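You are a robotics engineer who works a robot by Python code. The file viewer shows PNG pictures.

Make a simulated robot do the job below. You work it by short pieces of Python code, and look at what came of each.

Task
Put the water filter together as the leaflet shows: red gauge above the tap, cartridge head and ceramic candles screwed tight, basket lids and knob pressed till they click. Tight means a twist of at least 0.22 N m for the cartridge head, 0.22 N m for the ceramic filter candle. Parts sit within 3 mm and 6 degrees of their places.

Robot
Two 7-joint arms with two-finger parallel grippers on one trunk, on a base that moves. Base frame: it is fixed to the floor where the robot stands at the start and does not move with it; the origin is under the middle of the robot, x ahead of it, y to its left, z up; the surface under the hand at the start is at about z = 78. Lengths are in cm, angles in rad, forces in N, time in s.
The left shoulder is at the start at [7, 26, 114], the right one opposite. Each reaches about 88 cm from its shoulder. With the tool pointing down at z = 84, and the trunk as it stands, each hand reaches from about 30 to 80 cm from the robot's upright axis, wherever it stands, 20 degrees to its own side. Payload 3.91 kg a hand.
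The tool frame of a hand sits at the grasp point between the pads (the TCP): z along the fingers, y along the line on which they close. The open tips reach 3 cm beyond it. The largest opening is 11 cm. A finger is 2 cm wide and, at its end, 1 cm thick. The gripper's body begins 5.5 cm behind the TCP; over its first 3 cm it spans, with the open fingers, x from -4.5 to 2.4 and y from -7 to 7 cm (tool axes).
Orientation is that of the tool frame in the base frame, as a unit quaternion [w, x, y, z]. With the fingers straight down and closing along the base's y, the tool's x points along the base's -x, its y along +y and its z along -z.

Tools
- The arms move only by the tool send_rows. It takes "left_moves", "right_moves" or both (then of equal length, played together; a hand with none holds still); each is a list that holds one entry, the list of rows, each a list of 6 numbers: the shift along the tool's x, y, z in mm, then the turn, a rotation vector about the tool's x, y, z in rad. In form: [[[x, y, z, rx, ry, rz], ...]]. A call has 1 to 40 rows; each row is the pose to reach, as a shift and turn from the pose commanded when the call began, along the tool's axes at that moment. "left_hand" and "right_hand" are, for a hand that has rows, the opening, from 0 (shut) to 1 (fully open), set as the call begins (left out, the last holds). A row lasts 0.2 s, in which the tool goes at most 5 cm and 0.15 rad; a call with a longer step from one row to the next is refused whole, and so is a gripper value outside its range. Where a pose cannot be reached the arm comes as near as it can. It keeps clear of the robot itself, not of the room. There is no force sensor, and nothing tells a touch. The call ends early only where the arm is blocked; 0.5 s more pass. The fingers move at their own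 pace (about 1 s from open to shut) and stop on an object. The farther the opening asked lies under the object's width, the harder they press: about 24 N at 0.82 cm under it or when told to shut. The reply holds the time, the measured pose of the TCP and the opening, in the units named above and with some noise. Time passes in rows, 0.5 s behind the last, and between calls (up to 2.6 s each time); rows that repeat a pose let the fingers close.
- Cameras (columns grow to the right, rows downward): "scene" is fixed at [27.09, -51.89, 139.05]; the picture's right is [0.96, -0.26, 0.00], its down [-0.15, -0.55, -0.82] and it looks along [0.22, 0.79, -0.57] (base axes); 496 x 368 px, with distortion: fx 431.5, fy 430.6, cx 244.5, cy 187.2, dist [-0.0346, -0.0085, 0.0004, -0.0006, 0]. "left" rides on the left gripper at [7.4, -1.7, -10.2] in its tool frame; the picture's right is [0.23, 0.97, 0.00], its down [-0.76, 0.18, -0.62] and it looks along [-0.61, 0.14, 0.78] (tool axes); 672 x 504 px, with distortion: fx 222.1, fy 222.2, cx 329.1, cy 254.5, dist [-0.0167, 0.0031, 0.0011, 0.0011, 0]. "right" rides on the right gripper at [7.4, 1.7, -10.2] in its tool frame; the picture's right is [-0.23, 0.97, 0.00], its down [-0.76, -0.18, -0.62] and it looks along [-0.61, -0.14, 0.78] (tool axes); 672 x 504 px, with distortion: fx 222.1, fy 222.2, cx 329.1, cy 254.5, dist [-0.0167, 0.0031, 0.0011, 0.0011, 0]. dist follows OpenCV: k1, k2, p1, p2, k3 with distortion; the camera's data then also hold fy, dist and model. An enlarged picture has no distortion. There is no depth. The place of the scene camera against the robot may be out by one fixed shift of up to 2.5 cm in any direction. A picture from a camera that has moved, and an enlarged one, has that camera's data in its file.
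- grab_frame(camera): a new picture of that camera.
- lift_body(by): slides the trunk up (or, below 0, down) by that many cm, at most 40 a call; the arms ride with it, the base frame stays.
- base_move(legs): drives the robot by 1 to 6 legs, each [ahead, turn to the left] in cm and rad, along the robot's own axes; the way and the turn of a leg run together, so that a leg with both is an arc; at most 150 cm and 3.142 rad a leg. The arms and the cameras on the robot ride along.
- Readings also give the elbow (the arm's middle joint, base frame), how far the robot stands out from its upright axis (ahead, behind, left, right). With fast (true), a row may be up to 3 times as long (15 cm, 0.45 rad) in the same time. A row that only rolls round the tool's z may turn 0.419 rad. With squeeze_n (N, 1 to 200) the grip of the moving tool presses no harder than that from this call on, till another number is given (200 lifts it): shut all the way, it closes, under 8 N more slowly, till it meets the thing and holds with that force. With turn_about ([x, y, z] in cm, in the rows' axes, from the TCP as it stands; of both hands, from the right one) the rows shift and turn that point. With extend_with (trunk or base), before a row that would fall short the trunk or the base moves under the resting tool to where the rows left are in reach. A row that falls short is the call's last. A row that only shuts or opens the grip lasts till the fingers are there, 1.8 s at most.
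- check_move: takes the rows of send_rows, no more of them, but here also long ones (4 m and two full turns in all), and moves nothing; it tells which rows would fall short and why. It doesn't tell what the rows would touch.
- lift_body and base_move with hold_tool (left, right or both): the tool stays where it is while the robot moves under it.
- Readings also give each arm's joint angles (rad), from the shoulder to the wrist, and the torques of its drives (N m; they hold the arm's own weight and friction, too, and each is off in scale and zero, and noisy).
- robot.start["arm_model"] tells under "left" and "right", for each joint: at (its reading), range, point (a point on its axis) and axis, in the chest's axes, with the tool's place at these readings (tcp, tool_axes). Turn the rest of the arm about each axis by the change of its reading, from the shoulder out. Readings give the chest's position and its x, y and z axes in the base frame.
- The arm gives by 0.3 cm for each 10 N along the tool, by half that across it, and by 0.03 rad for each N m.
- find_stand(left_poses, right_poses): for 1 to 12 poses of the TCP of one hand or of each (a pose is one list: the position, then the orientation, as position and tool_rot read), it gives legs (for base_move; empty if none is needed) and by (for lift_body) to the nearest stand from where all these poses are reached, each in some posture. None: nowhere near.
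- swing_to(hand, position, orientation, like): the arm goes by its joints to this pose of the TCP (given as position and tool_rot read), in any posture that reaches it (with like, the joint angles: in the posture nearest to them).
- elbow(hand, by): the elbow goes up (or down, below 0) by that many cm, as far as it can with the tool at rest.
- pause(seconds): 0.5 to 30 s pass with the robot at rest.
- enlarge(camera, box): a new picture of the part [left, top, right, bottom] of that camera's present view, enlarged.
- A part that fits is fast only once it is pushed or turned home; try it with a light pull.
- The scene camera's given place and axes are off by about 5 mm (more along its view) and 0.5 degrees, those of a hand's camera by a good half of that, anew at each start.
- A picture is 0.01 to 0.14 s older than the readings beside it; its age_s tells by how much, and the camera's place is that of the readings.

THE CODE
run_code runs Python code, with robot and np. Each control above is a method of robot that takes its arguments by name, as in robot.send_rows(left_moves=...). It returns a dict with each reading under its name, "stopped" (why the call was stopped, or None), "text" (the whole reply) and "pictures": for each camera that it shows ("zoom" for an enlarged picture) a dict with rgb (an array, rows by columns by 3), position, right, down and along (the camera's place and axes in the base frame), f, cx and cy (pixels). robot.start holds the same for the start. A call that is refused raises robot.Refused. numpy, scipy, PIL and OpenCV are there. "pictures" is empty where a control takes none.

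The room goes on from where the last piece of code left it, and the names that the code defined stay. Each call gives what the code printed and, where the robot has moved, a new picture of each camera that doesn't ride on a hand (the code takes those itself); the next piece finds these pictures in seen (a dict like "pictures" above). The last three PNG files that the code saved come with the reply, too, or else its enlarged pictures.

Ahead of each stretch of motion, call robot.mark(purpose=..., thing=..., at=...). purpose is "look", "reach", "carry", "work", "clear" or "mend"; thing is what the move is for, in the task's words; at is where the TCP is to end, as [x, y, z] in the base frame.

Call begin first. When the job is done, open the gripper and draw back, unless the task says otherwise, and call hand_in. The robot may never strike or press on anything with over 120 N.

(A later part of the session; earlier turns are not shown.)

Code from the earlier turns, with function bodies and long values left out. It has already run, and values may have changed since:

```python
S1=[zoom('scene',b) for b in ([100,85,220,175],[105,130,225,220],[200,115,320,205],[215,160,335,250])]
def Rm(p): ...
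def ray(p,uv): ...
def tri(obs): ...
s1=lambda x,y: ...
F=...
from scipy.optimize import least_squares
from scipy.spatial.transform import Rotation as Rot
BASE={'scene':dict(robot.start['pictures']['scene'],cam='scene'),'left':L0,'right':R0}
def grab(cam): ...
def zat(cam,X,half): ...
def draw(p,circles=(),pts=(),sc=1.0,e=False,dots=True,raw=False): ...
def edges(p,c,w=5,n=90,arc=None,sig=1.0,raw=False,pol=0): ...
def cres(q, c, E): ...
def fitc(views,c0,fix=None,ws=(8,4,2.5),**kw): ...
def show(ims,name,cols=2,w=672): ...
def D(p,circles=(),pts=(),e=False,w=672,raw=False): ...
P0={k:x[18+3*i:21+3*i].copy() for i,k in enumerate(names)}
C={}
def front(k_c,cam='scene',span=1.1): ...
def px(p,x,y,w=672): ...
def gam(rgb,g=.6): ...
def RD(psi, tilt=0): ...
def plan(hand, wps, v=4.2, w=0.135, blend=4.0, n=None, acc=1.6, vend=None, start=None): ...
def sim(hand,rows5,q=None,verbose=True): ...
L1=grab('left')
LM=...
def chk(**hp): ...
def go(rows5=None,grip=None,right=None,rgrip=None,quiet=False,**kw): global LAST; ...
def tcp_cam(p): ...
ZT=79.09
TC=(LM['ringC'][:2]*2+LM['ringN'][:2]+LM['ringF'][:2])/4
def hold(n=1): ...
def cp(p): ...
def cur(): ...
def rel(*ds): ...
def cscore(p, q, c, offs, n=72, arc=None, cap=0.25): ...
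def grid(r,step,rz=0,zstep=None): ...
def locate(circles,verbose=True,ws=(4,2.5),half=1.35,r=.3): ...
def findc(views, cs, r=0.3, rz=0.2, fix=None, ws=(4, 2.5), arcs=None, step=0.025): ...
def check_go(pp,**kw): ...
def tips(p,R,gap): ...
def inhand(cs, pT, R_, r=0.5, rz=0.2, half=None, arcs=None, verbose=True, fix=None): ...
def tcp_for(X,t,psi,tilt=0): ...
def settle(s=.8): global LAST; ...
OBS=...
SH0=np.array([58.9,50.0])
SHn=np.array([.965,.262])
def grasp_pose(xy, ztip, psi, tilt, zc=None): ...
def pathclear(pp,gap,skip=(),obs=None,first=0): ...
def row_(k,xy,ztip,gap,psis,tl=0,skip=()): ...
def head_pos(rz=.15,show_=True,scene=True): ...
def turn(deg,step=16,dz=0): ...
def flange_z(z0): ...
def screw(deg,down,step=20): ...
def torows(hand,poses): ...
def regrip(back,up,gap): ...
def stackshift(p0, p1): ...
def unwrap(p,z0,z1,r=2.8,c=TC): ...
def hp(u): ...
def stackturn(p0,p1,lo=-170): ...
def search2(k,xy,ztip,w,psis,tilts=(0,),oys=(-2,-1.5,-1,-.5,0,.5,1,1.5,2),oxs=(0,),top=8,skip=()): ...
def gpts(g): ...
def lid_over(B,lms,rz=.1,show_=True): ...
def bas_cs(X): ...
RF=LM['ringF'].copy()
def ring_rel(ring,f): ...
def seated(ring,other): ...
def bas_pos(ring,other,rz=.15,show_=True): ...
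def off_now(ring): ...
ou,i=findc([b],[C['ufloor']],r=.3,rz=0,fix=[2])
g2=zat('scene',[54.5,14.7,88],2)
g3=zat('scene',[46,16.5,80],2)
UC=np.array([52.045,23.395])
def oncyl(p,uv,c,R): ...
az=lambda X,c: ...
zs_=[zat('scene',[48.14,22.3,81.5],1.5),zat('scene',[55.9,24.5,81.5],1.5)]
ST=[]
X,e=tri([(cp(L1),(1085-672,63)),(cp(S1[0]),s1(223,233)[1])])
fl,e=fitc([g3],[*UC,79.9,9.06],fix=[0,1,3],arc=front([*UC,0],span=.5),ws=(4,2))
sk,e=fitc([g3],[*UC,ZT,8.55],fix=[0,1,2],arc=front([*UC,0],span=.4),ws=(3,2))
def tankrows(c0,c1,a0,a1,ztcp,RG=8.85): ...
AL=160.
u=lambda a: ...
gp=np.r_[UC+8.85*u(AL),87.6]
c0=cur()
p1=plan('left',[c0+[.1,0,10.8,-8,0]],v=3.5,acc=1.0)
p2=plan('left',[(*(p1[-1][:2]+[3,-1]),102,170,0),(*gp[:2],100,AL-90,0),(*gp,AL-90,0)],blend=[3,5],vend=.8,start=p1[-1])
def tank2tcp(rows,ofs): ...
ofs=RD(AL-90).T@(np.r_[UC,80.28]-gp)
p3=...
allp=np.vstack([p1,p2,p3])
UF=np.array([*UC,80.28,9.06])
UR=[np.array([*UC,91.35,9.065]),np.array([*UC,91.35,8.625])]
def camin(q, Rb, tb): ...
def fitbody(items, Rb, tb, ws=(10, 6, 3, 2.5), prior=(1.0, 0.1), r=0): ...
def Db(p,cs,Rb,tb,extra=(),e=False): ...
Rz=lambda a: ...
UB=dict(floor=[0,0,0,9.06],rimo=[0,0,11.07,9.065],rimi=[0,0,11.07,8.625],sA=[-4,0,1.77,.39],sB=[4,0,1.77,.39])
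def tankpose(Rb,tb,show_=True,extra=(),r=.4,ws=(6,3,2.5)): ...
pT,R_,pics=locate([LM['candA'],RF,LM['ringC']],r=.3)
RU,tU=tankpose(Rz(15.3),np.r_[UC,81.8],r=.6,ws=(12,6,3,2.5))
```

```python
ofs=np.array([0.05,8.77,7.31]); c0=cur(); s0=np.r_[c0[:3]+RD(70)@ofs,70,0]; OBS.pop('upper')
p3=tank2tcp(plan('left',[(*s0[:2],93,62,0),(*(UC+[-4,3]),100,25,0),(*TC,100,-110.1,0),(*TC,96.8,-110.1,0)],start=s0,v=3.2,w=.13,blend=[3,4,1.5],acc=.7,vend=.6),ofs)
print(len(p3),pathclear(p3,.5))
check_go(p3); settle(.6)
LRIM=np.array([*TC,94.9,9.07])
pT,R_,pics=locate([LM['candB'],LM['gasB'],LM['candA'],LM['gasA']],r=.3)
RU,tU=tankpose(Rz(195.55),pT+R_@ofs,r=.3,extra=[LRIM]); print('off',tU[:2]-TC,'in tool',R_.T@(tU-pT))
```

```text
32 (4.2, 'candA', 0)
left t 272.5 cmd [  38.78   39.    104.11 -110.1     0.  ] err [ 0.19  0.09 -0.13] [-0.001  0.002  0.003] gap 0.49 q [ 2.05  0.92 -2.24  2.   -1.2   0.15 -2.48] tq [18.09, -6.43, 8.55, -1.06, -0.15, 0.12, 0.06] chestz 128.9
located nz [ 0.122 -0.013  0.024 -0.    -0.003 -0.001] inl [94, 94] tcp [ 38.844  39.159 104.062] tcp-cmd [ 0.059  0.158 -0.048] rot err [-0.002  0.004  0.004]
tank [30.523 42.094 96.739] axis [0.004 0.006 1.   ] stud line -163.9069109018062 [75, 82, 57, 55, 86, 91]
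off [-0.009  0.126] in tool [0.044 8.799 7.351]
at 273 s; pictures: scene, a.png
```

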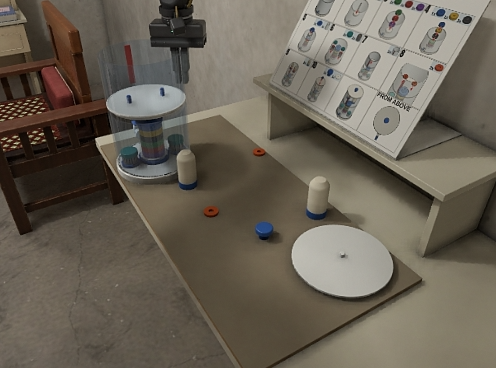

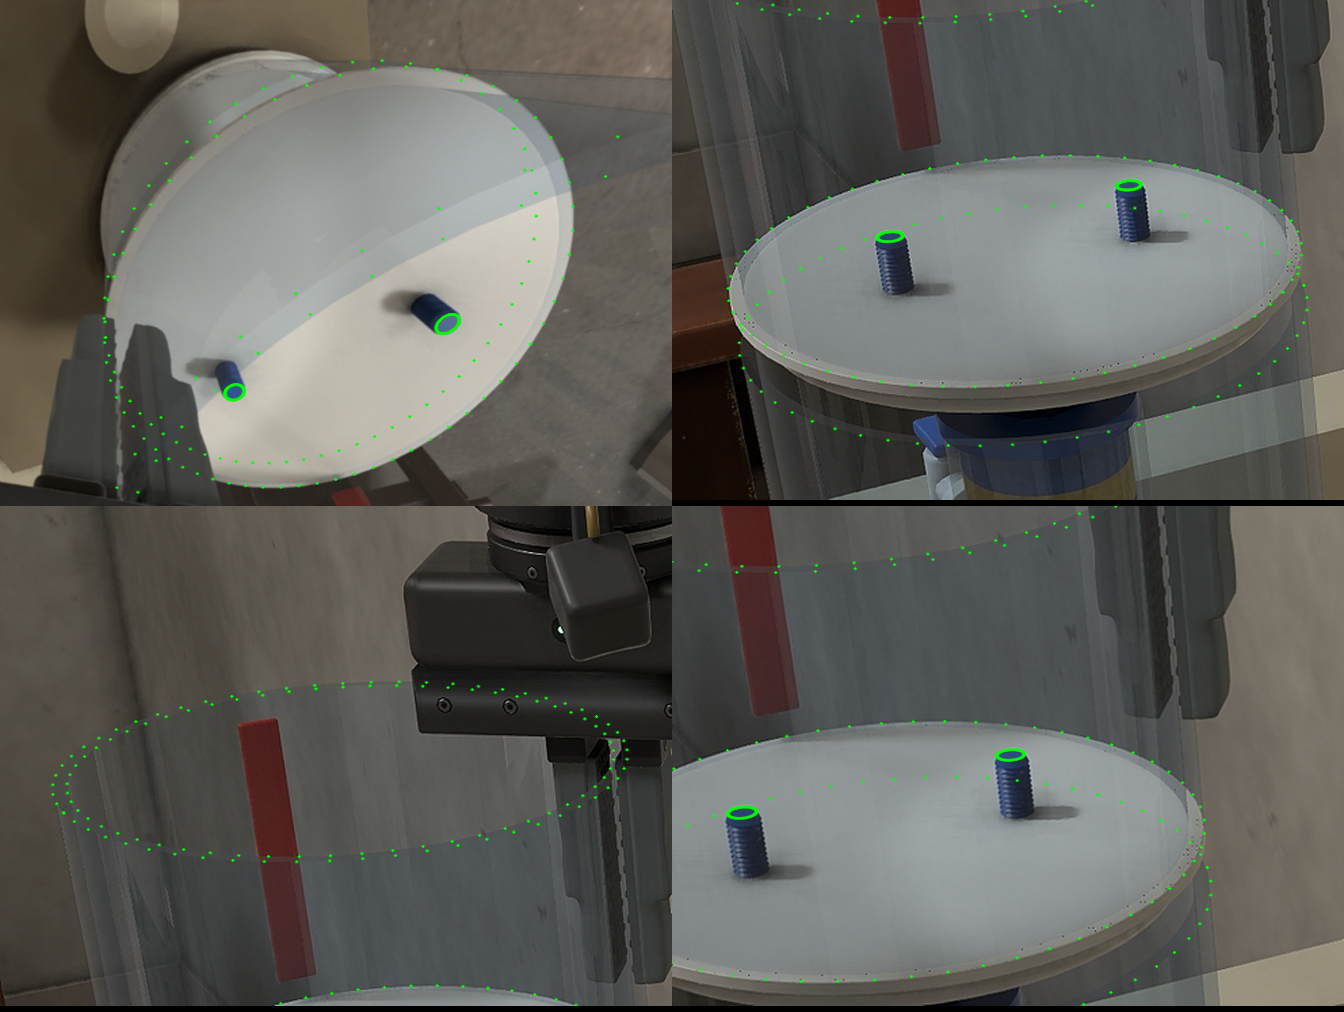

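```python
d=(0,-.09)
go(rel((*d,-.2),(*d,-.45),(*d,-.7),(*d,-.95),(*d,-1.2),(*d,-1.4)))
pT,R_,pics=locate([LM['candA'],LM['gasA']],r=.3)
RU,tU=tankpose(Rz(196),pT+R_@[.044,8.8,7.35],r=.3,extra=[LRIM]); print('off',tU[:2]-TC,'in tool',R_.T@(tU-pT))
```

```text
left t 274.7 cmd [  38.78   38.91  102.71 -110.1     0.  ] err [ 0.08  0.07 -0.02] [-0.002  0.003  0.003] gap 0.49 q [ 2.01  0.91 -2.24  1.99 -1.18  0.12 -2.48] tq [19.05, -5.91, 8.93, -0.88, -0.24, 0.18, 0.03] chestz 128.9
located nz [ 0.121  0.013 -0.051 -0.    -0.001 -0.001] inl [94] tcp [ 38.785  39.062 102.749] tcp-cmd [0.001 0.151 0.039] rot err [-0.003  0.003  0.004]
tank [30.475 41.986 95.411] axis [0.005 0.006 1.   ] stud line -163.95936653006595 [81, 66, 55, 61, 91, 90]
off [-0.057  0.018] in tool [0.039 8.795 7.356]
at 275 s; pictures: scene, a.png
```

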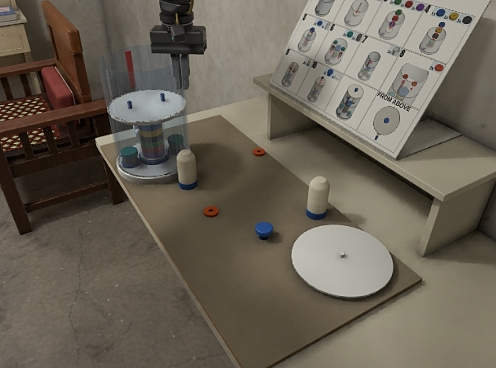

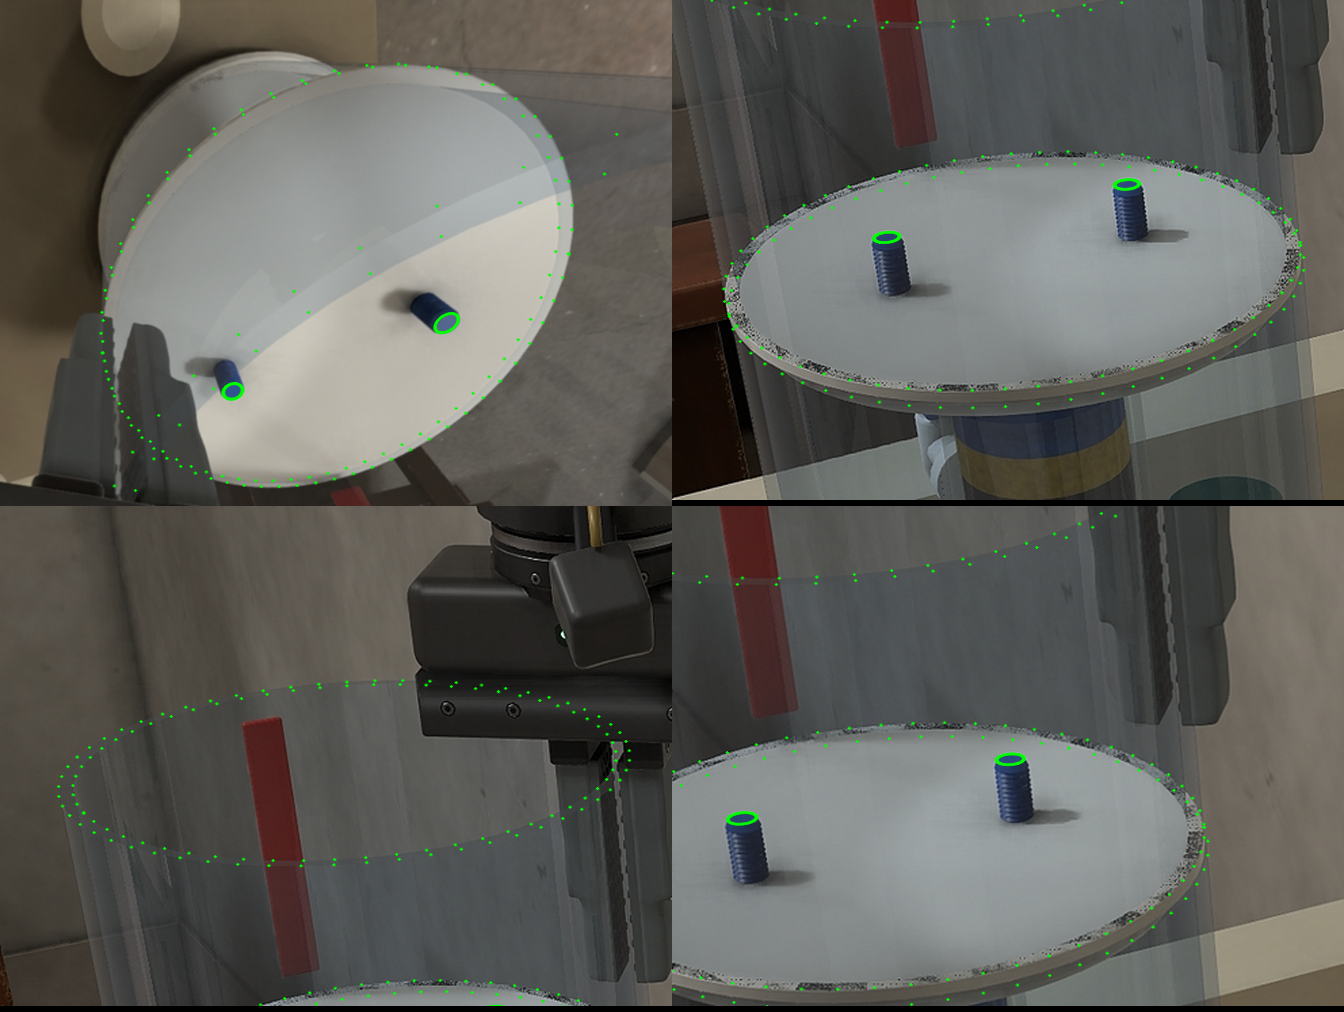

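```python
go(rel((0.02,0,-.1),(0.02,0,-.2)))
robot.mark(purpose='clear',thing='upper tank',at=[*cur()[:2],112])
go(hold(),grip=3.0)
pT,R_,pics=locate([LM['candA'],LM['gasA']],r=.3)
RU,tU=tankpose(Rz(196),np.r_[TC,95.3],r=.2,extra=[LRIM]); print('off',tU[:2]-TC)
```

```text
left t 275.6 cmd [  38.8    38.91  102.51 -110.1     0.  ] err [ 0.05 -0.12  0.04] [0.002 0.001 0.005] gap 0.49 q [ 2.01  0.91 -2.24  2.   -1.18  0.12 -2.48] tq [18.8, -4.83, 8.24, -0.56, -0.16, 0.18, 0.02] chestz 128.91
left t 276.3 cmd [  38.8    38.91  102.51 -110.1     0.  ] err [ 0.07 -0.1   0.02] [0.002 0.001 0.003] gap 2.98 q [ 2.01  0.91 -2.24  1.99 -1.18  0.12 -2.48] tq [17.28, -5.31, 7.92, -0.96, -0.02, 0.03, 0.01] chestz 128.91
located nz [ 0.066 -0.049 -0.006 -0.    -0.    -0.   ] inl [95] tcp [ 38.817  39.007 102.655] tcp-cmd [0.012 0.096 0.145] rot err [0.002 0.002 0.003]
tank [30.508 41.955 95.32 ] axis [0.001 0.002 1.   ] stud line -164.24090513545852 [60, 81, 71, 65, 90, 88]
off [-0.023 -0.013]
at 276 s; pictures: scene, a.png
```

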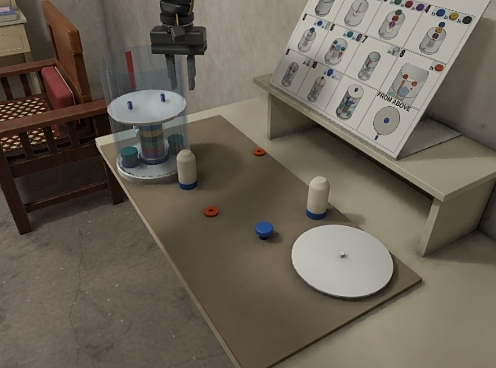

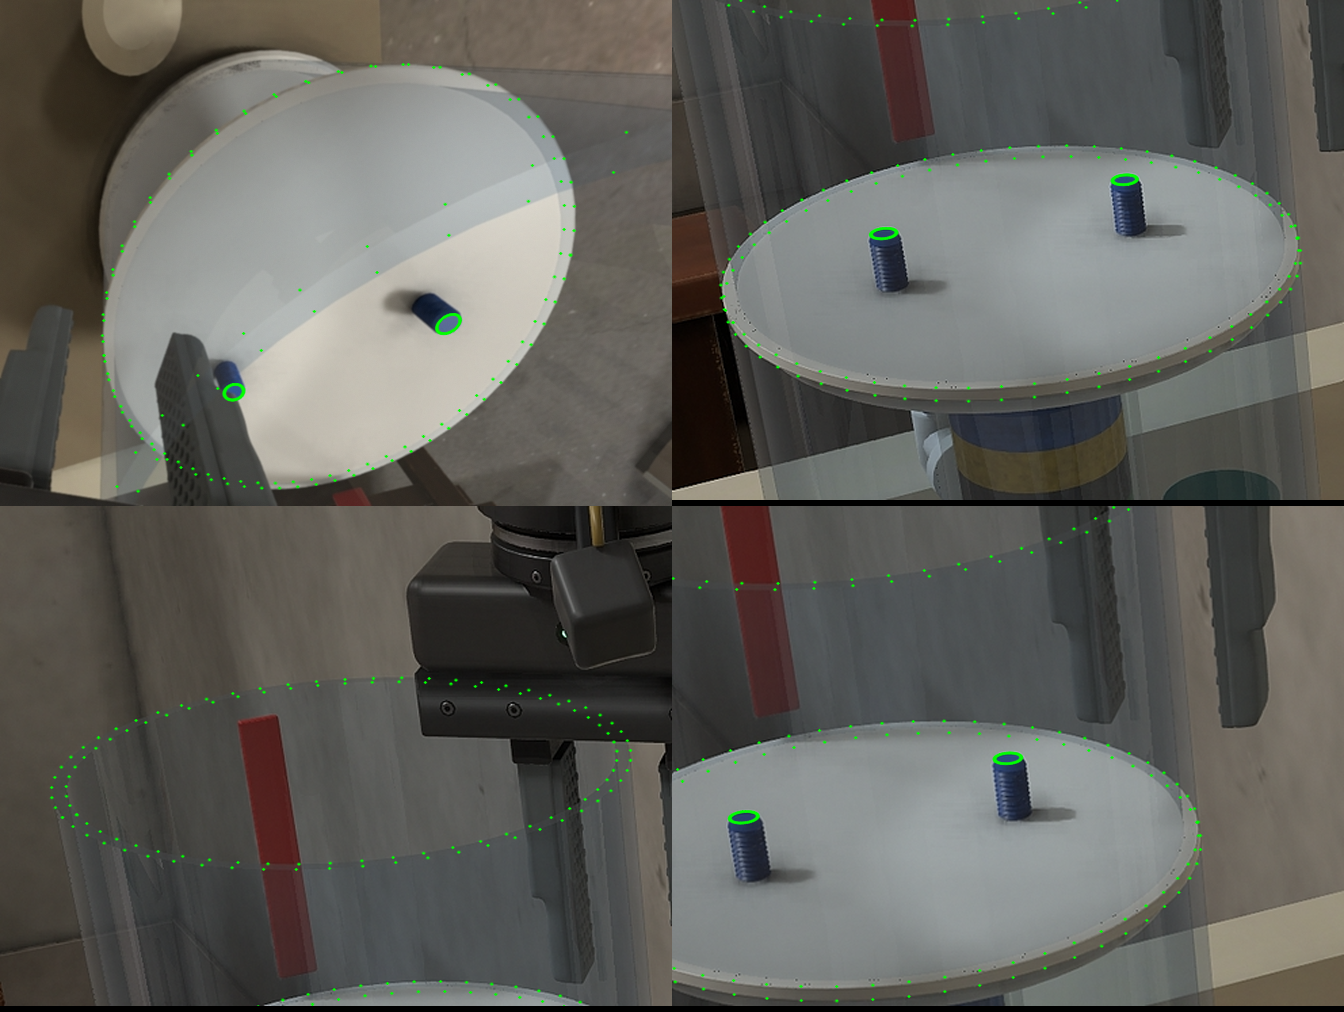

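```python
SF=tU+RU@UB['sA'][:3]; SN=tU+RU@UB['sB'][:3]; print(SF,SN)
UFL=np.array([*tU,9.06]); URO=np.array([*tU[:2],tU[2]+11.07,9.065]); URI=np.array([*tU[:2],tU[2]+11.07,8.625])
OBS['lower']=[(*TC,ZT,106.42,9.08),(*TC,ZT,81.1,9.5)]
PG=15.6
g=grasp_pose(LM['gasA'][:2],ZT+.55,PG,0)-.4*RD(PG)[:,0]; c0=cur()
robot.mark(purpose='reach',thing='gasket',at=[float(v) for v in g-[0,0,.45]])
pp=plan('left',[(*c0[:2],112.5,-100,0),(*(g[:2]+[1,6]),108,-30,0),(*g[:2],95,PG,0),(*g,PG,0)],blend=[2.5,6,5],vend=.7)
print(pathclear(pp,4.6,skip=('gasA',),first=4))
check_go(pp,grip=4.6)
def gas_cs(X): return [[*X,1.6],[*X,.555]]
pT,R_,pics=locate(gas_cs(LM['gasA'][:3])+[LM['candB'],LM['gasB'],C['knob']],r=.3); e=R_.T@(LM['gasA'][:3]-pT); print('in tool',e,'tips over mat',pT[2]-3-ZT); grab('scene')
show([D(zat('left',LM['gasA'][:3],3),gas_cs(LM['gasA'][:3])),D(zat('scene',LM['gasA'][:3],3),gas_cs(LM['gasA'][:3]),tips(pT,R_,4.6))],'a.png')
```

```text
[34.36  43.044 97.083] [26.661 40.871 97.097]
(1.78, 'lower', 5)
left t 281.5 cmd [39.74 18.68 82.64 15.6   0.  ] err [ 0.06  0.05 -0.01] [-0.002 -0.002  0.002] gap 4.57 q [ 1.42  0.38 -2.11  1.69 -1.   -0.2  -0.01] tq [22.1, -0.4, 7.26, 0.92, 0.0, -0.14, 0.09] chestz 128.97
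located nz [ 0.109 -0.053  0.129  0.001  0.002  0.003] inl [98, 100, 42] tcp [39.753 18.753 82.601] tcp-cmd [ 0.015  0.07  -0.039] rot err [0.001 0.001 0.002]
in tool [0.369 0.068 2.909] tips over mat 0.5107052129685314
at 281 s; pictures: scene, a.png
```

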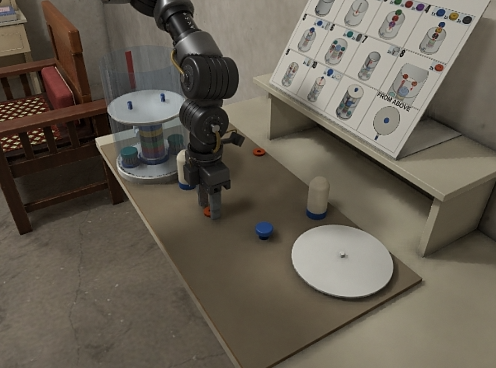

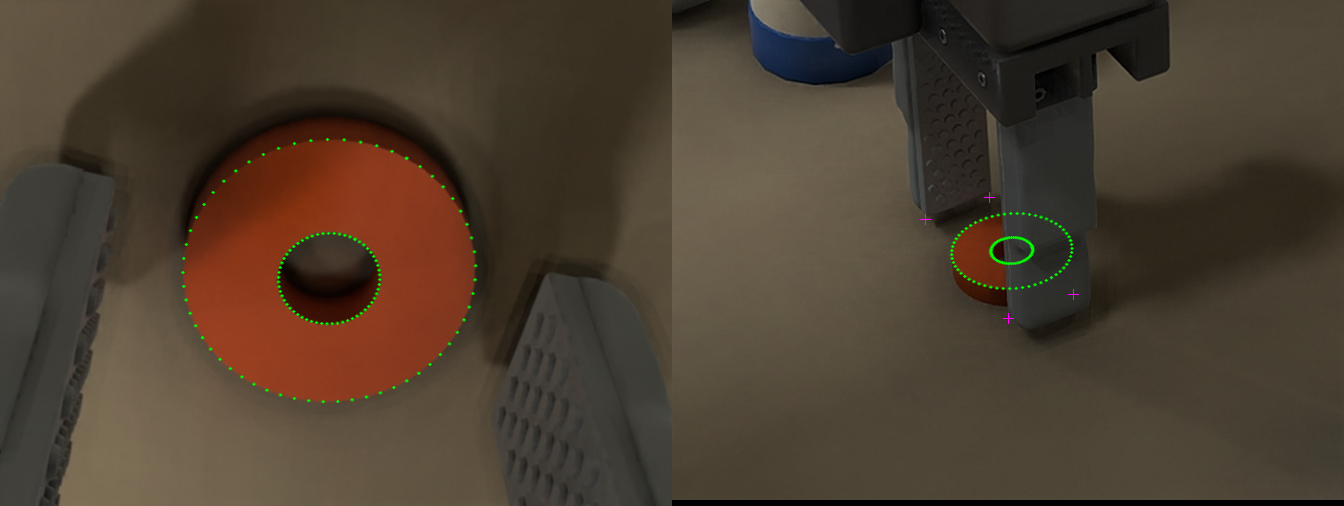

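```python
go(rel((0,0,-.25),(0,0,-.45)))
r=go(hold(),grip=0,squeeze_n=5)
if r['left_finger_gap']>3.3: r=go(hold(),grip=0)
pT,R_=tcp_cam(grab('left')); X=pT+R_@[.37,0,2.46]
tG,out,a=inhand(gas_cs(X),pT,R_,r=.4,rz=.3); im=[D(a,out)]
robot.mark(purpose='carry',thing='gasket',at=[*SF[:2],98.5])
r=go(rel((0,0,.3),(0,0,.8),(0,0,1.3)))
pT,R_=tcp_cam(grab('left')); X=pT+R_@tG
tG,out,a=inhand(gas_cs(X),pT,R_,r=.3,rz=.3); grab('scene')
show(im+[D(a,out),D(zat('scene',X,3),out)],'a.png')
```

```text
left t 282.3 cmd [39.74 18.68 82.19 15.6   0.  ] err [ 0.03 -0.11 -0.02] [-0.002 -0.002  0.002] gap 4.57 q [ 1.42  0.38 -2.11  1.68 -0.99 -0.21 -0.02] tq [20.98, 0.16, 7.02, 0.81, -0.01, -0.08, 0.08] chestz 128.97
left t 283.7 cmd [39.74 18.68 82.19 15.6   0.  ] err [ 0.02 -0.09 -0.02] [-0.002 -0.002  0.002] gap 3.17 q [ 1.41  0.38 -2.11  1.68 -0.99 -0.21 -0.02] tq [21.11, -0.81, 6.94, 0.74, -0.02, -0.03, 0.07] chestz 128.98
in hand [ 0.413 -0.012  2.525] [85, 97]
left t 284.7 cmd [39.74 18.68 83.49 15.6   0.  ] err [ 0.1  -0.07  0.06] [-0.002 -0.002  0.002] gap 3.17 q [ 1.44  0.39 -2.1   1.71 -1.02 -0.2   0.01] tq [21.57, -0.39, 7.42, 0.47, -0.09, 0.01, -0.02] chestz 128.97
in hand [ 0.413 -0.012  2.525] [90, 91]
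at 285 s; pictures: scene, a.png
```

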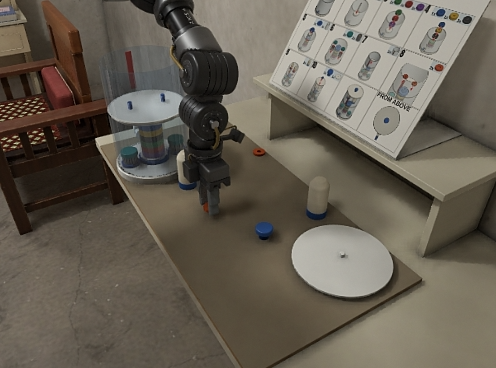

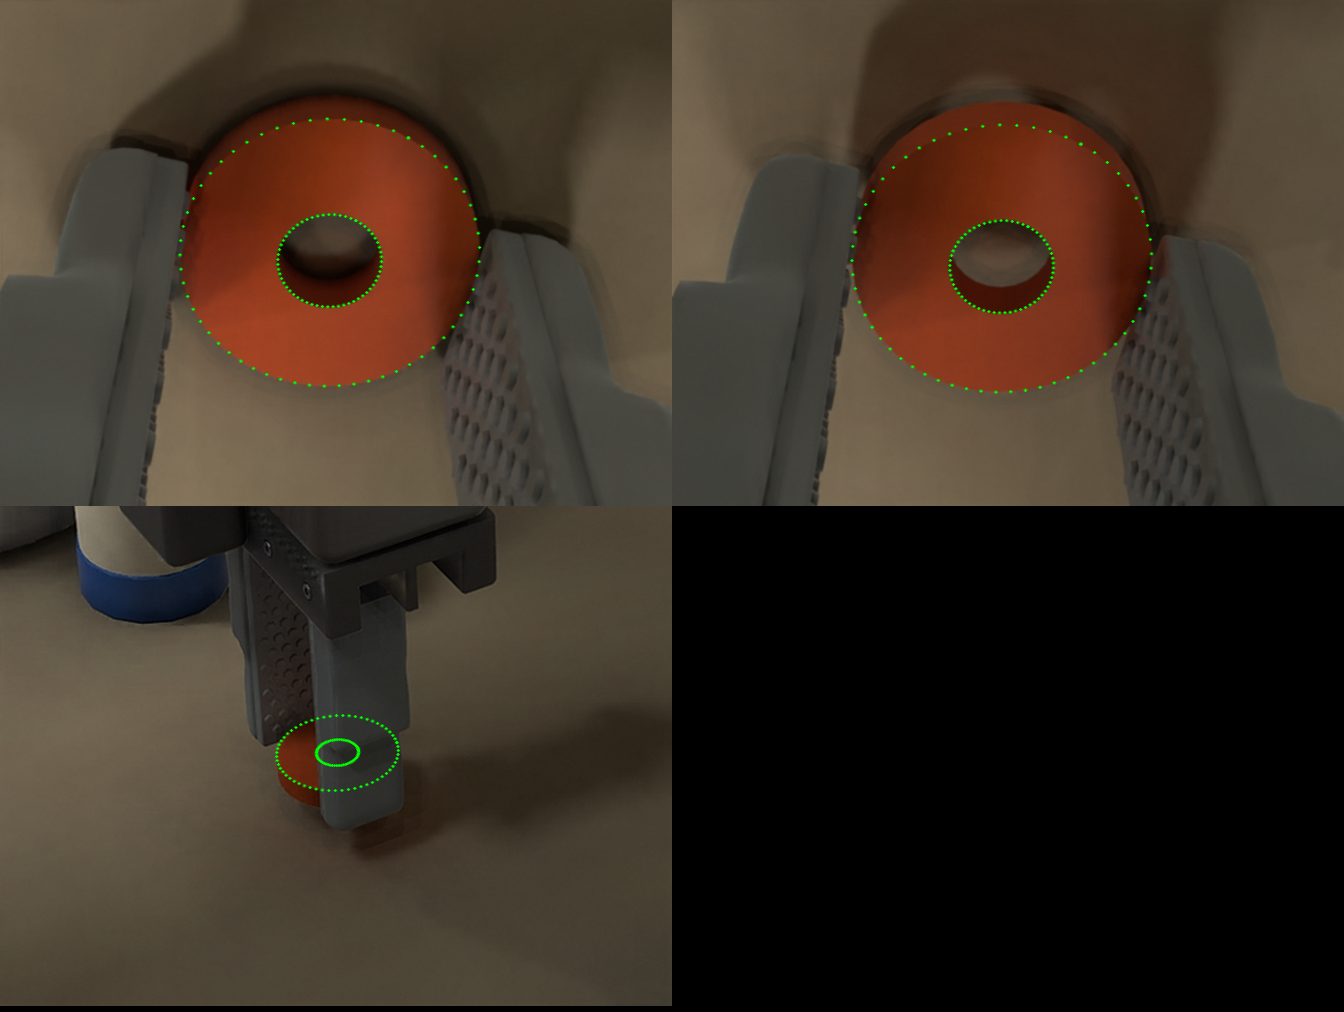

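```python
OBS.pop('gasA')
g=tcp_for([*SF[:2],SF[2]+.8+.6],tG,PG); c0=cur()
pp=plan('left',[(*c0[:2],102,PG,0),(*(g[:2]+[2,-13]),112.5,PG,0),(*g[:2],112.5,PG,0),(*g,PG,0)],blend=[7,5,3],acc=.8,vend=.6)
print(pathclear(pp[:-7],3.2))
check_go(pp); settle(.5)
STF=np.r_[SF,.39]; STN=np.r_[SN,.39]
def gas_pos(S,show_=True,rz=.15):
    pT,R_,pics=locate([UFL,URO,URI,np.r_[STF[:2],UFL[2],.5],np.r_[STN[:2],UFL[2],.5],STN if S is STF else STF][::1],half=1.15); grab('scene')
    X=pT+R_@tG; a=zat('left',X-[0,0,.7],2.8); b=zat('scene',X-[0,0,1],2.5)
    o,i=findc([a,b],gas_cs(X),r=.25,rz=rz)
    sb,ib=findc([a,b],[[*S[:2],UFL[2],.5]],r=.15,rz=0,fix=[2])
    print('gasket',o[0],i,'off',o[0][:2]-S[:2],'stud foot seen',sb[0][:2]-S[:2],ib,'bottom over stud top',o[0][2]-.6-S[2],'in hand',R_.T@(o[0][:3]-pT))
    if show_: show([D(a,o+[S]+sb),D(b,o+[S]+sb)],'a.png')
    return o[0]
c=gas_pos(STF)
```

```text
(2.57, 'lower', 10)
left t 289.1 cmd [ 33.97  42.92 101.01  15.6    0.  ] err [ 0.06  0.09 -0.11] [-0.002 -0.002  0.002] gap 3.17 q [ 2.01  1.09 -2.27  2.1  -1.21  0.02 -0.35] tq [14.32, -6.05, 7.97, -0.5, 0.01, -0.12, -0.03] chestz 129.23
located nz [-0.006  0.042  0.012  0.002  0.     0.001] inl [35, 38, 34, 18, 18, 65] tcp [ 33.978  42.976 100.935] tcp-cmd [ 0.013  0.055 -0.073] rot err [-0.     0.001  0.003]
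gasket [34.37  43.099 98.41   1.6  ] [71, 77, 58, 25] off [0.01  0.055] stud foot seen [0.056 0.167] [25, 38] bottom over stud top 0.7269657473096345 in hand [ 0.413 -0.012  2.525]
at 290 s; pictures: scene, a.png
```

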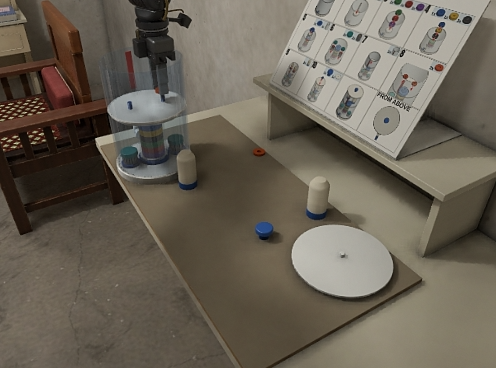

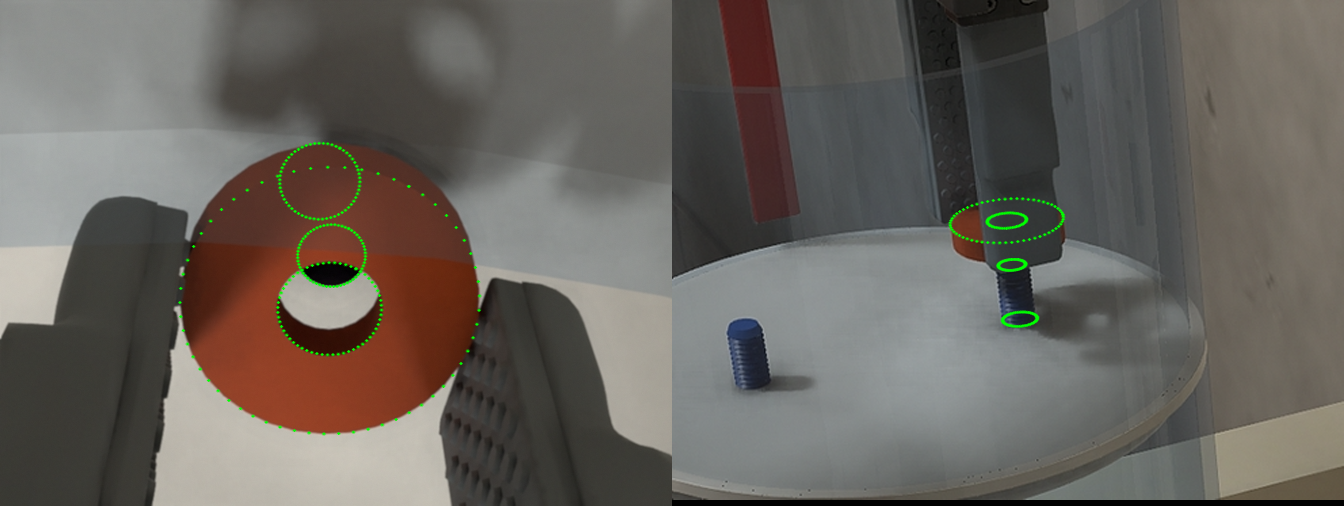

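```python
d=(-.01,-.02)
go(rel((*d,-.2),(*d,-.45),(*d,-.7),(*d,-.95),(*d,-1.2),(*d,-1.45)))
c=gas_pos(STF)
```

```text
left t 291.3 cmd [33.96 42.9  99.56 15.6   0.  ] err [ 0.14 -0.02 -0.1 ] [-0.002 -0.002  0.002] gap 3.17 q [ 1.94  1.09 -2.23  2.09 -1.2  -0.01 -0.36] tq [14.87, -5.35, 7.66, -0.3, 0.0, -0.13, 0.03] chestz 129.21
located nz [-0.067 -0.01  -0.026 -0.    -0.001  0.001] inl [40, 44, 41, 31, 47, 14] tcp [33.968 42.87  99.491] tcp-cmd [ 0.013 -0.031 -0.067] rot err [ 0.    -0.     0.003]
gasket [34.363 42.995 96.966  1.6  ] [77, 95, 51, 32] off [ 0.003 -0.049] stud foot seen [-0.148 -0.084] [42, 14] bottom over stud top -0.7168655046439198 in hand [ 0.413 -0.012  2.525]
at 291 s; pictures: scene, a.png
```

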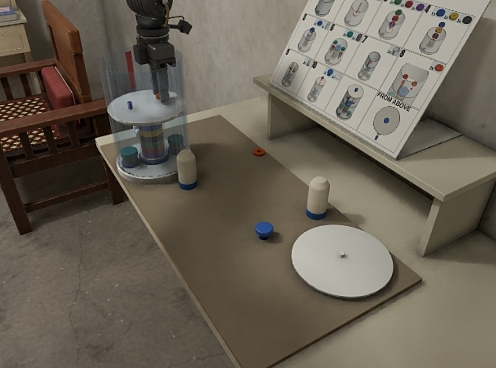

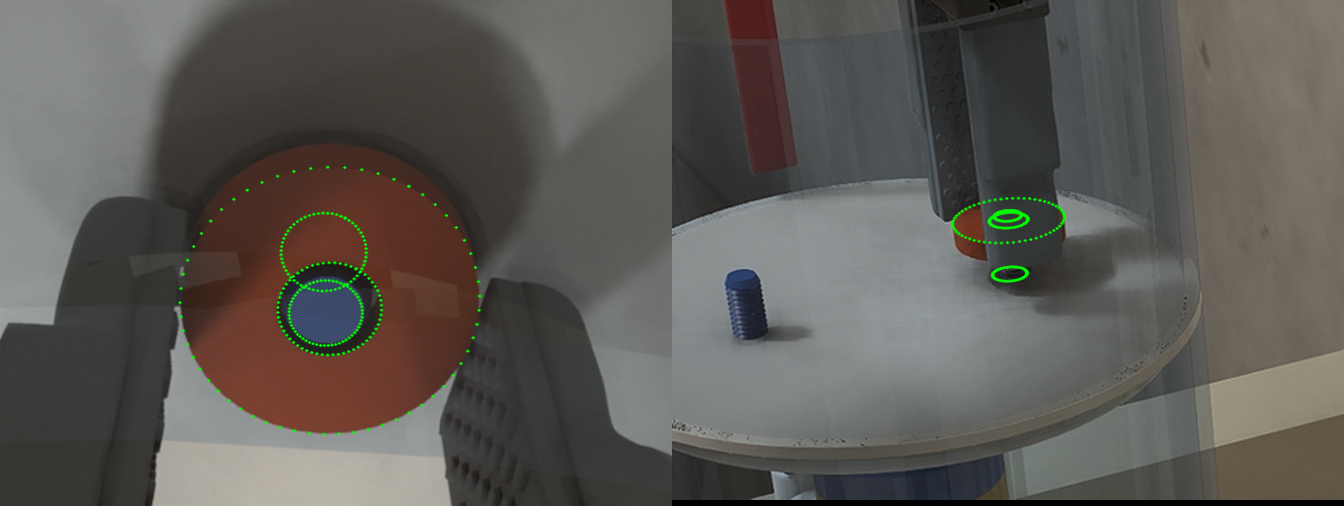

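```python
print(cur())
print(OBS.keys() if isinstance(OBS,dict) else OBS)
print(LM); print(C)
```

```text
[33.955 42.901 99.558 15.6    0.   ]
dict_keys(['lower', 'candA', 'candB', 'knob', 'lid', 'gasB'])
{'black': array([37.14 , -1.713, 80.589,  2.797]), 'purple': array([35.371,  5.383, 80.594,  2.801]), 'blue': array([35.614, 12.831, 80.593,  2.802]), 'yellow': array([31.803, 18.86 , 80.595,  2.802]), 'green': array([53.741, 10.384, 80.59 ,  2.799]), 'red': array([51.909, 38.827, 80.592,  2.799]), 'gasA': array([40.123, 18.79 , 79.691,  1.601]), 'gasB': array([57.346, 39.872, 79.692,  1.6  ]), 'foot': array([ 43.313, -12.006,  80.265,   3.306]), 'headfl': array([30.288, 27.489, 79.794,  3.307]), 'ringC': array([30.529, 41.968, 81.915,  3.795]), 'ringN': array([24.658, 40.333, 81.914,  2.2  ]), 'ringF': array([36.41 , 43.604, 81.912,  2.198]), 'candA': array([37.049, 30.508, 88.123,  1.201]), 'candB': array([61.92 , 12.493, 88.084,  1.199]), 'lid': array([60.77 , -2.133, 80.211,  9.405]), 'rodtop': array([ 43.311, -12.016,  90.866,   0.408])}
{'black': array([37.14 , -1.713, 80.589,  2.797]), 'purple': array([35.371,  5.383, 80.594,  2.801]), 'blue': array([35.614, 12.831, 80.593,  2.802]), 'yellow': array([31.803, 18.86 , 80.595,  2.802]), 'green': array([54.436, 10.667, 80.59 ,  2.799]), 'red': array([51.909, 38.827, 80.592,  2.799]), 'gasA': array([40.123, 18.79 , 79.691,  1.601]), 'gasB': array([57.346, 39.872, 79.692,  1.6  ]), 'tealA': array([42.34 , 11.932, 80.133,  2.028]), 'tealB': array([38.61 , 24.534, 80.148,  2.037]), 'knob': array([48.851,  8.497, 81.562,  1.732]), 'foot': array([ 43.313, -12.006,  80.265,   3.306]), 'basA': array([42.878,  5.87 , 82.474,  1.722]), 'basB': array([46.713, 37.756, 82.512,  1.731]), 'lid': array([60.77 , -2.133, 80.211,  9.405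]), 'rodtop': array([ 43.311, -12.016,  90.866,   0.408]), 'headtop': array([30.29 , 27.486, 81.421,  1.666]), 'headhole': array([30.287, 27.489, 81.41 ,  0.525]), 'headfl': array([30.288, 27.489, 79.794,  3.307]), 'ringC': array([30.529, 41.968, 81.915,  3.795]), 'ringN': array([24.658, 40.333, 81.914,  2.2  ]), 'ringF': array([36.41 , 43.604, 81.912,  2.198]), 'ringCi': array([30.527, 41.991, 81.908,  3.377]), 'ringNi': array([24.653, 40.36 , 81.901,  1.855]), 'ringFi': array([36.428, 43.614, 81.912,  1.869]), 'lrim0': array([30.555, 42.003, 94.876,  9.076]), 'lrim1': array([30.555, 42.003, 94.879,  8.656]), 'ufloor': array([52.022, 23.391, 80.279,  9.063]), 'urim0': array([52.047, 23.407, 91.338,  9.065]), 'urim1': array([52.047, 23.407, 91.339,  8.624]), 'sleeve': array([45.706, -1.822, 88.123,  3.302]), 'sleevei': array([45.703, -1.829, 88.125,  2.906]), 'candA': array([37.049, 30.508, 88.123,  1.201]), 'candB': array([61.92 , 12.493, 88.084,  1.199])}
at 291 s; pictures: none, as the robot has not moved
```

```python
a=grab('left'); b=grab('scene')
show([a['rgb'],b['rgb']],'a.png') if False else None
```

```text
at 291 s; pictures: none, as the robot has not moved
```

```python
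robot.mark(purpose='carry',thing='orange gasket onto the far stud',at=[33.96,42.93,98.72])
r=check_go(rel((0,.015,-.45),(0,.03,-.84)))
settle(.5)
o=gas_pos(STF)
```

```text
left t 292.1 cmd [33.96 42.93 98.72 15.6   0.  ] err [ 0.15 -0.05  0.08] [-0.002 -0.002  0.002] gap 3.17 q [ 1.92  1.09 -2.23  2.08 -1.19 -0.02 -0.37] tq [15.32, -5.19, 7.92, 0.03, 0.03, -0.1, 0.0] chestz 129.2
located nz [ 0.029  0.028 -0.02   0.    -0.001 -0.   ] inl [18, 44, 37, 21, 50, 20] tcp [33.985 42.867 98.767] tcp-cmd [ 0.029 -0.064  0.049] rot err [ 0.    -0.001  0.001]
gasket [34.381 42.991 96.243  1.6  ] [78, 42, 52, 21] off [ 0.021 -0.053] stud foot seen [ 0.017 -0.14 ] [34, 35] bottom over stud top -1.4402589981604592 in hand [ 0.413 -0.012  2.525]
at 293 s; pictures: scene, a.png
```

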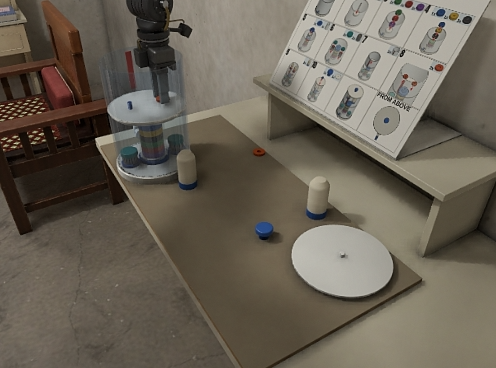

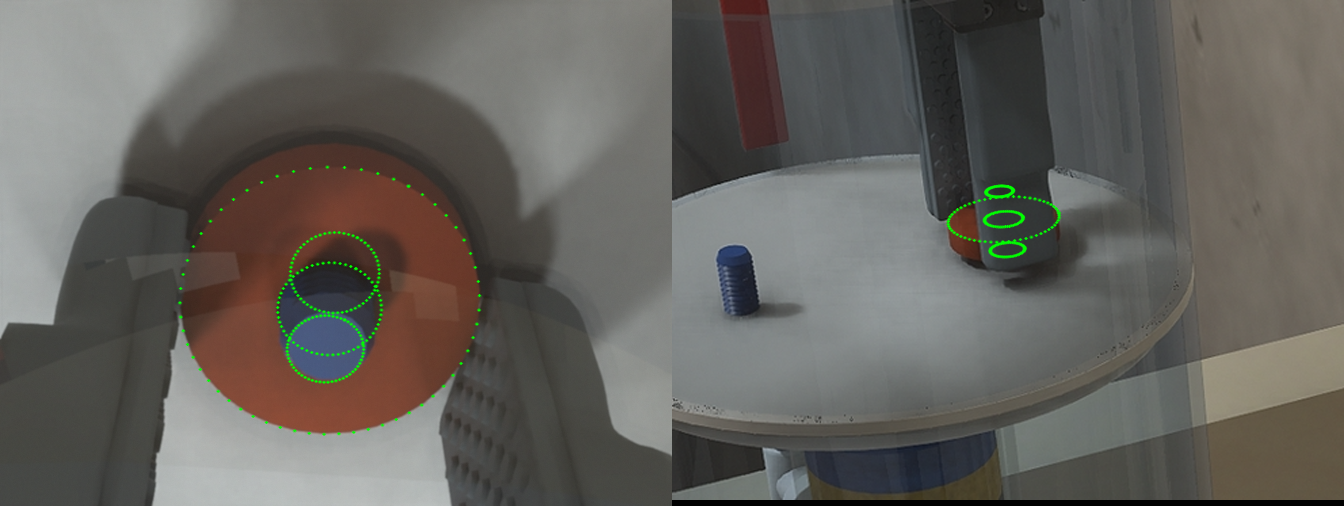

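```python
b=zat('scene',[34.36,43.04,95.8],2.2); c=zat('scene',LM['gasB'][:3],2.5)
show([gam(b['rgb']) if False else b['rgb'],c['rgb']],'a.png')
row_('gasB',LM['gasB'][:2],ZT+.08,4.8,[165,180,195,210],tl=10)
row_('gasB',LM['gasB'][:2],ZT+.08,4.8,[165,180,195,210],tl=5)
row_('gasB',LM['gasB'][:2],ZT+.08,4.8,[165,180,195,210],tl=0)
row_('gasB',LM['gasB'][:2],ZT+.08,4.8,[-30,-15,0,15,30,60,90,120],tl=0)
print(SH0,SHn)
print(OBS)
```

```text
gasB [(165, 1.37, 'shelf'), (180, 1.68, 'shelf'), (195, 1.89, 'shelf'), (210, 1.69, 'shelf')]
gasB [(165, -0.13, 'shelf'), (180, 0.05, 'shelf'), (195, 0.14, 'shelf'), (210, 0.06, 'shelf')]
gasB [(165, -1.64, 'shelf'), (180, -1.63, 'shelf'), (195, -1.61, 'shelf'), (210, -1.63, 'shelf')]
gasB [(-30, -5.13, 'shelf'), (-15, -5.93, 'shelf'), (0, -6.05, 'shelf'), (15, -6.05, 'shelf'), (30, -5.45, 'shelf'), (60, -2.37, 'shelf'), (90, -1.65, 'shelf'), (120, -1.62, 'shelf')]
[58.9 50. ] [0.965 0.262]
{'lower': [(np.float64(30.53148368108154), np.float64(41.96797201897649), 79.09, 106.42, 9.08), (np.float64(30.53148368108154), np.float64(41.96797201897649), 79.09, 81.1, 9.5)], 'candA': [(np.float64(37.04942392966445), np.float64(30.507957893545324), 79.09, 86.79, 2.2), (np.float64(37.04942392966445), np.float64(30.507957893545324), 79.09, 87.49000000000001, 1.8), (np.float64(37.04942392966445), np.float64(30.507957893545324), 79.09, 88.11, 1.3)], 'candB': [(np.float64(61.92014354391244), np.float64(12.493281018439484), 79.09, 86.79, 2.2), (np.float64(61.92014354391244), np.float64(12.493281018439484), 79.09, 87.49000000000001, 1.8), (np.float64(61.92014354391244), np.float64(12.493281018439484), 79.09, 88.11, 1.3)], 'knob': [(np.float64(48.85112845584299), np.float64(8.497051001284458), 79.09, 81.7, 1.8)], 'lid': [(np.float64(60.770090757871664),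 np.float64(-2.1326862474168777), 79.09, 80.3, 9.4), (np.float64(60.770090757871664), np.float64(-2.1326862474168777), 79.09, 81.4, 0.5)], 'gasB': [(np.float64(57.34567588858658), np.float64(39.872284087685664), 79.09, 79.7, 1.6)]}
at 293 s; pictures: a.png
```

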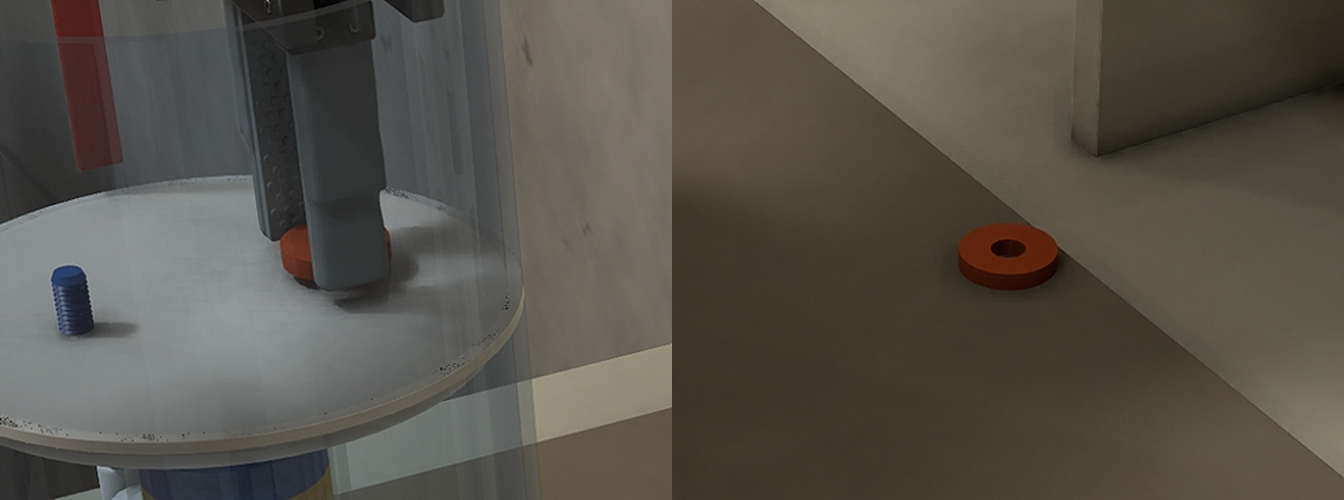

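```python
print(robot.start['arm_model']['left'])
for ps in (195,-165):
    g=grasp_pose(LM['gasB'][:2],ZT+.08,ps,10,zc=ZT+.35)
    pp=plan('left',[(33.96,42.93,112.5,15.6,0),(46,38,112,15.6+(ps-15.6)*.5,5),(*(g+[-3,-.8,14]),ps,10),(*(g+[-.5,-.13,3]),ps,10)])
    print(g,len(pp)); sim('left',pp); chk(left=pp[:40])
```

```text
{'at': [2.58274, 0.73775, -2.38883, 1.71444, -1.45997, 0.6709, 2.28289], 'range': [[-1.15192, 2.96706], [-0.40143, 2.56563], [-2.56563, 2.56563], [0.03491, 2.51327], [-1.46608, 1.46608], [-2.00713, 2.00713], [-3.00197, 3.00197]], 'point': [[6.98, 18.76, 0.01], [6.98, 26.0, 0.01], [11.44, 33.63, 7.14], [24.5, 49.88, 23.77], [44.6, 37.86, 23.68], [47.74, 41.51, 17.6], [47.74, 41.51, 12.1]], 'axis': [[0.0, -1.0, -0.0002], [-0.8479, -0.0001, 0.5301], [-0.3922, -0.6726, -0.6275], [0.3194, 0.5402, -0.7786], [-0.5117, -0.5933, -0.6215], [-0.7574, 0.653, 0.0002], [0.0003, 0.0, 1.0]], 'slides': [False, False, False, False, False, False, False], 'tcp': [47.74, 41.51, -1.4], 'tool_axes': [[-1.0, -0.0005, 0.0003], [-0.0005, 1.0, 0.0], [-0.0003, 0.0, -1.0]]}
[56.859 39.742 82.298] 31
left 31 q [ 1.403  0.578 -1.982  1.018 -0.94   0.011  2.345] elbow [ 31.832  44.136 122.358] err 0.0001
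every row is in reach
[56.859 39.742 82.298] 31
left 31 q [ 1.678  0.368 -2.56   1.483 -0.73  -0.142 -2.996] elbow [ 35.257  37.839 130.392] err 0.4358
left hand would fall short: row 25, 26, 27, 28, 29, 30, 31 (row 25: joint 3, 7 at its end (1 is at the shoulder); short by 1.5 cm and 0.14 rad; another posture of the arm reaches the last pose; with extend_with the robot looks for a place from which the rows are in reach)
at 293 s; pictures: scene
```

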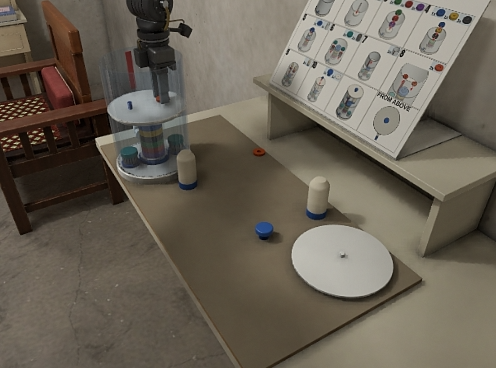

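```python
g=grasp_pose(LM['gasB'][:2]+[.3,.08],ZT+.08,195,10,zc=ZT+.35); ax=-RD(195,10)[:,2]; print(g,ax)
st=cur()+[0,0,-.2,0,0]
pp=plan('left',[(33.96,42.93,113,15.6,0),(47,39,112,120,6),(*(g+ax*17),195,10),(*(g+ax*2.2),195,10)],start=st,blend=[3,6,6],vend=1.0)
i0=int(np.argmax(pp[:,2]>110)); print(len(pp),i0,pathclear(pp,4.8,skip=('gasB',),first=i0)); print(np.round(pp[:9],2))
print([pathclear(pp[i:i+1],4.8,skip=('gasB',))[:2] for i in range(i0,len(pp),2)])
```

```text
[57.159 39.822 82.298] [-0.168 -0.045  0.985]
33 3 (0.8, 'lower', 3)
[[ 33.96  42.93  99.46  15.6    0.  ]
 [ 33.96  42.93 101.98  15.6    0.  ]
 [ 33.96  42.93 106.08  15.6    0.  ]
 [ 33.96  42.93 110.22  15.61   0.  ]
 [ 34.62  42.73 112.94  20.84   0.3 ]
 [ 35.56  42.45 112.88  28.45   0.74]
 [ 36.51  42.16 112.8   36.05   1.18]
 [ 37.46  41.87 112.73  43.66   1.61]
 [ 38.41  41.59 112.66  51.26   2.05]]
[(0.8, 'lower'), (3.44, 'lower'), (3.28, 'lower'), (3.13, 'lower'), (2.97, 'lower'), (2.81, 'lower'), (3.46, 'lower'), (4.98, 'lower'), (6.69, 'lower'), (8.28, 'lower'), (6.1, 'lower'), (4.79, 'lower'), (5.3, 'shelf'), (2.31, 'shelf'), (1.82, 'shelf')]
at 293 s; pictures: none, as the robot has not moved
```

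```python
go(rel((0,0,-.2)))
robot.mark(purpose='clear',thing='orange gasket on the far stud',at=[33.96,42.93,113])
r=go(hold(2),grip=4.5)
print(r['left_finger_gap'])
if r['left_finger_gap']>4.0:
    robot.mark(purpose='reach',thing='second orange gasket',at=list(np.round(g,2)))
    r=check_go(pp)
    settle(.5)
    a=grab('left'); grab('scene'); b=zat('scene',[34.36,43.04,95.8],3); c=zat('left',LM['gasB'][:3],4.5); d=zat('scene',LM['gasB'][:3]+[0,0,2],5)
    show([a['rgb'],b['rgb'],D(c,[LM['gasB']]),d['rgb']],'a.png')
```

```text
left t 293.2 cmd [33.96 42.93 98.52 15.6   0.  ] err [-0.01  0.07 -0.01] [-0.002 -0.002  0.002] gap 3.17 q [ 1.92  1.09 -2.24  2.08 -1.18 -0.03 -0.37] tq [15.15, -4.76, 7.78, -0.03, -0.04, -0.03, 0.05] chestz 129.2
left t 294.0 cmd [33.96 42.93 98.52 15.6   0.  ] err [ 0.01  0.08 -0.03] [-0.002 -0.002  0.002] gap 4.46 q [ 1.92  1.09 -2.24  2.08 -1.18 -0.03 -0.37] tq [15.35, -5.04, 7.73, -0.01, -0.04, -0.06, 0.05] chestz 129.2
4.46
left t 301.0 cmd [ 56.79  39.72  84.46 195.    10.  ] err [ 0.2  -0.09  0.05] [-0.001  0.005 -0.002] gap 4.46 q [ 1.41  0.56 -2.04  1.   -0.9   0.04  2.37] tq [24.0, 1.08, 6.44, -1.18, 0.19, -0.18, 0.11] chestz 129.2
at 302 s; pictures: scene, a.png
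```

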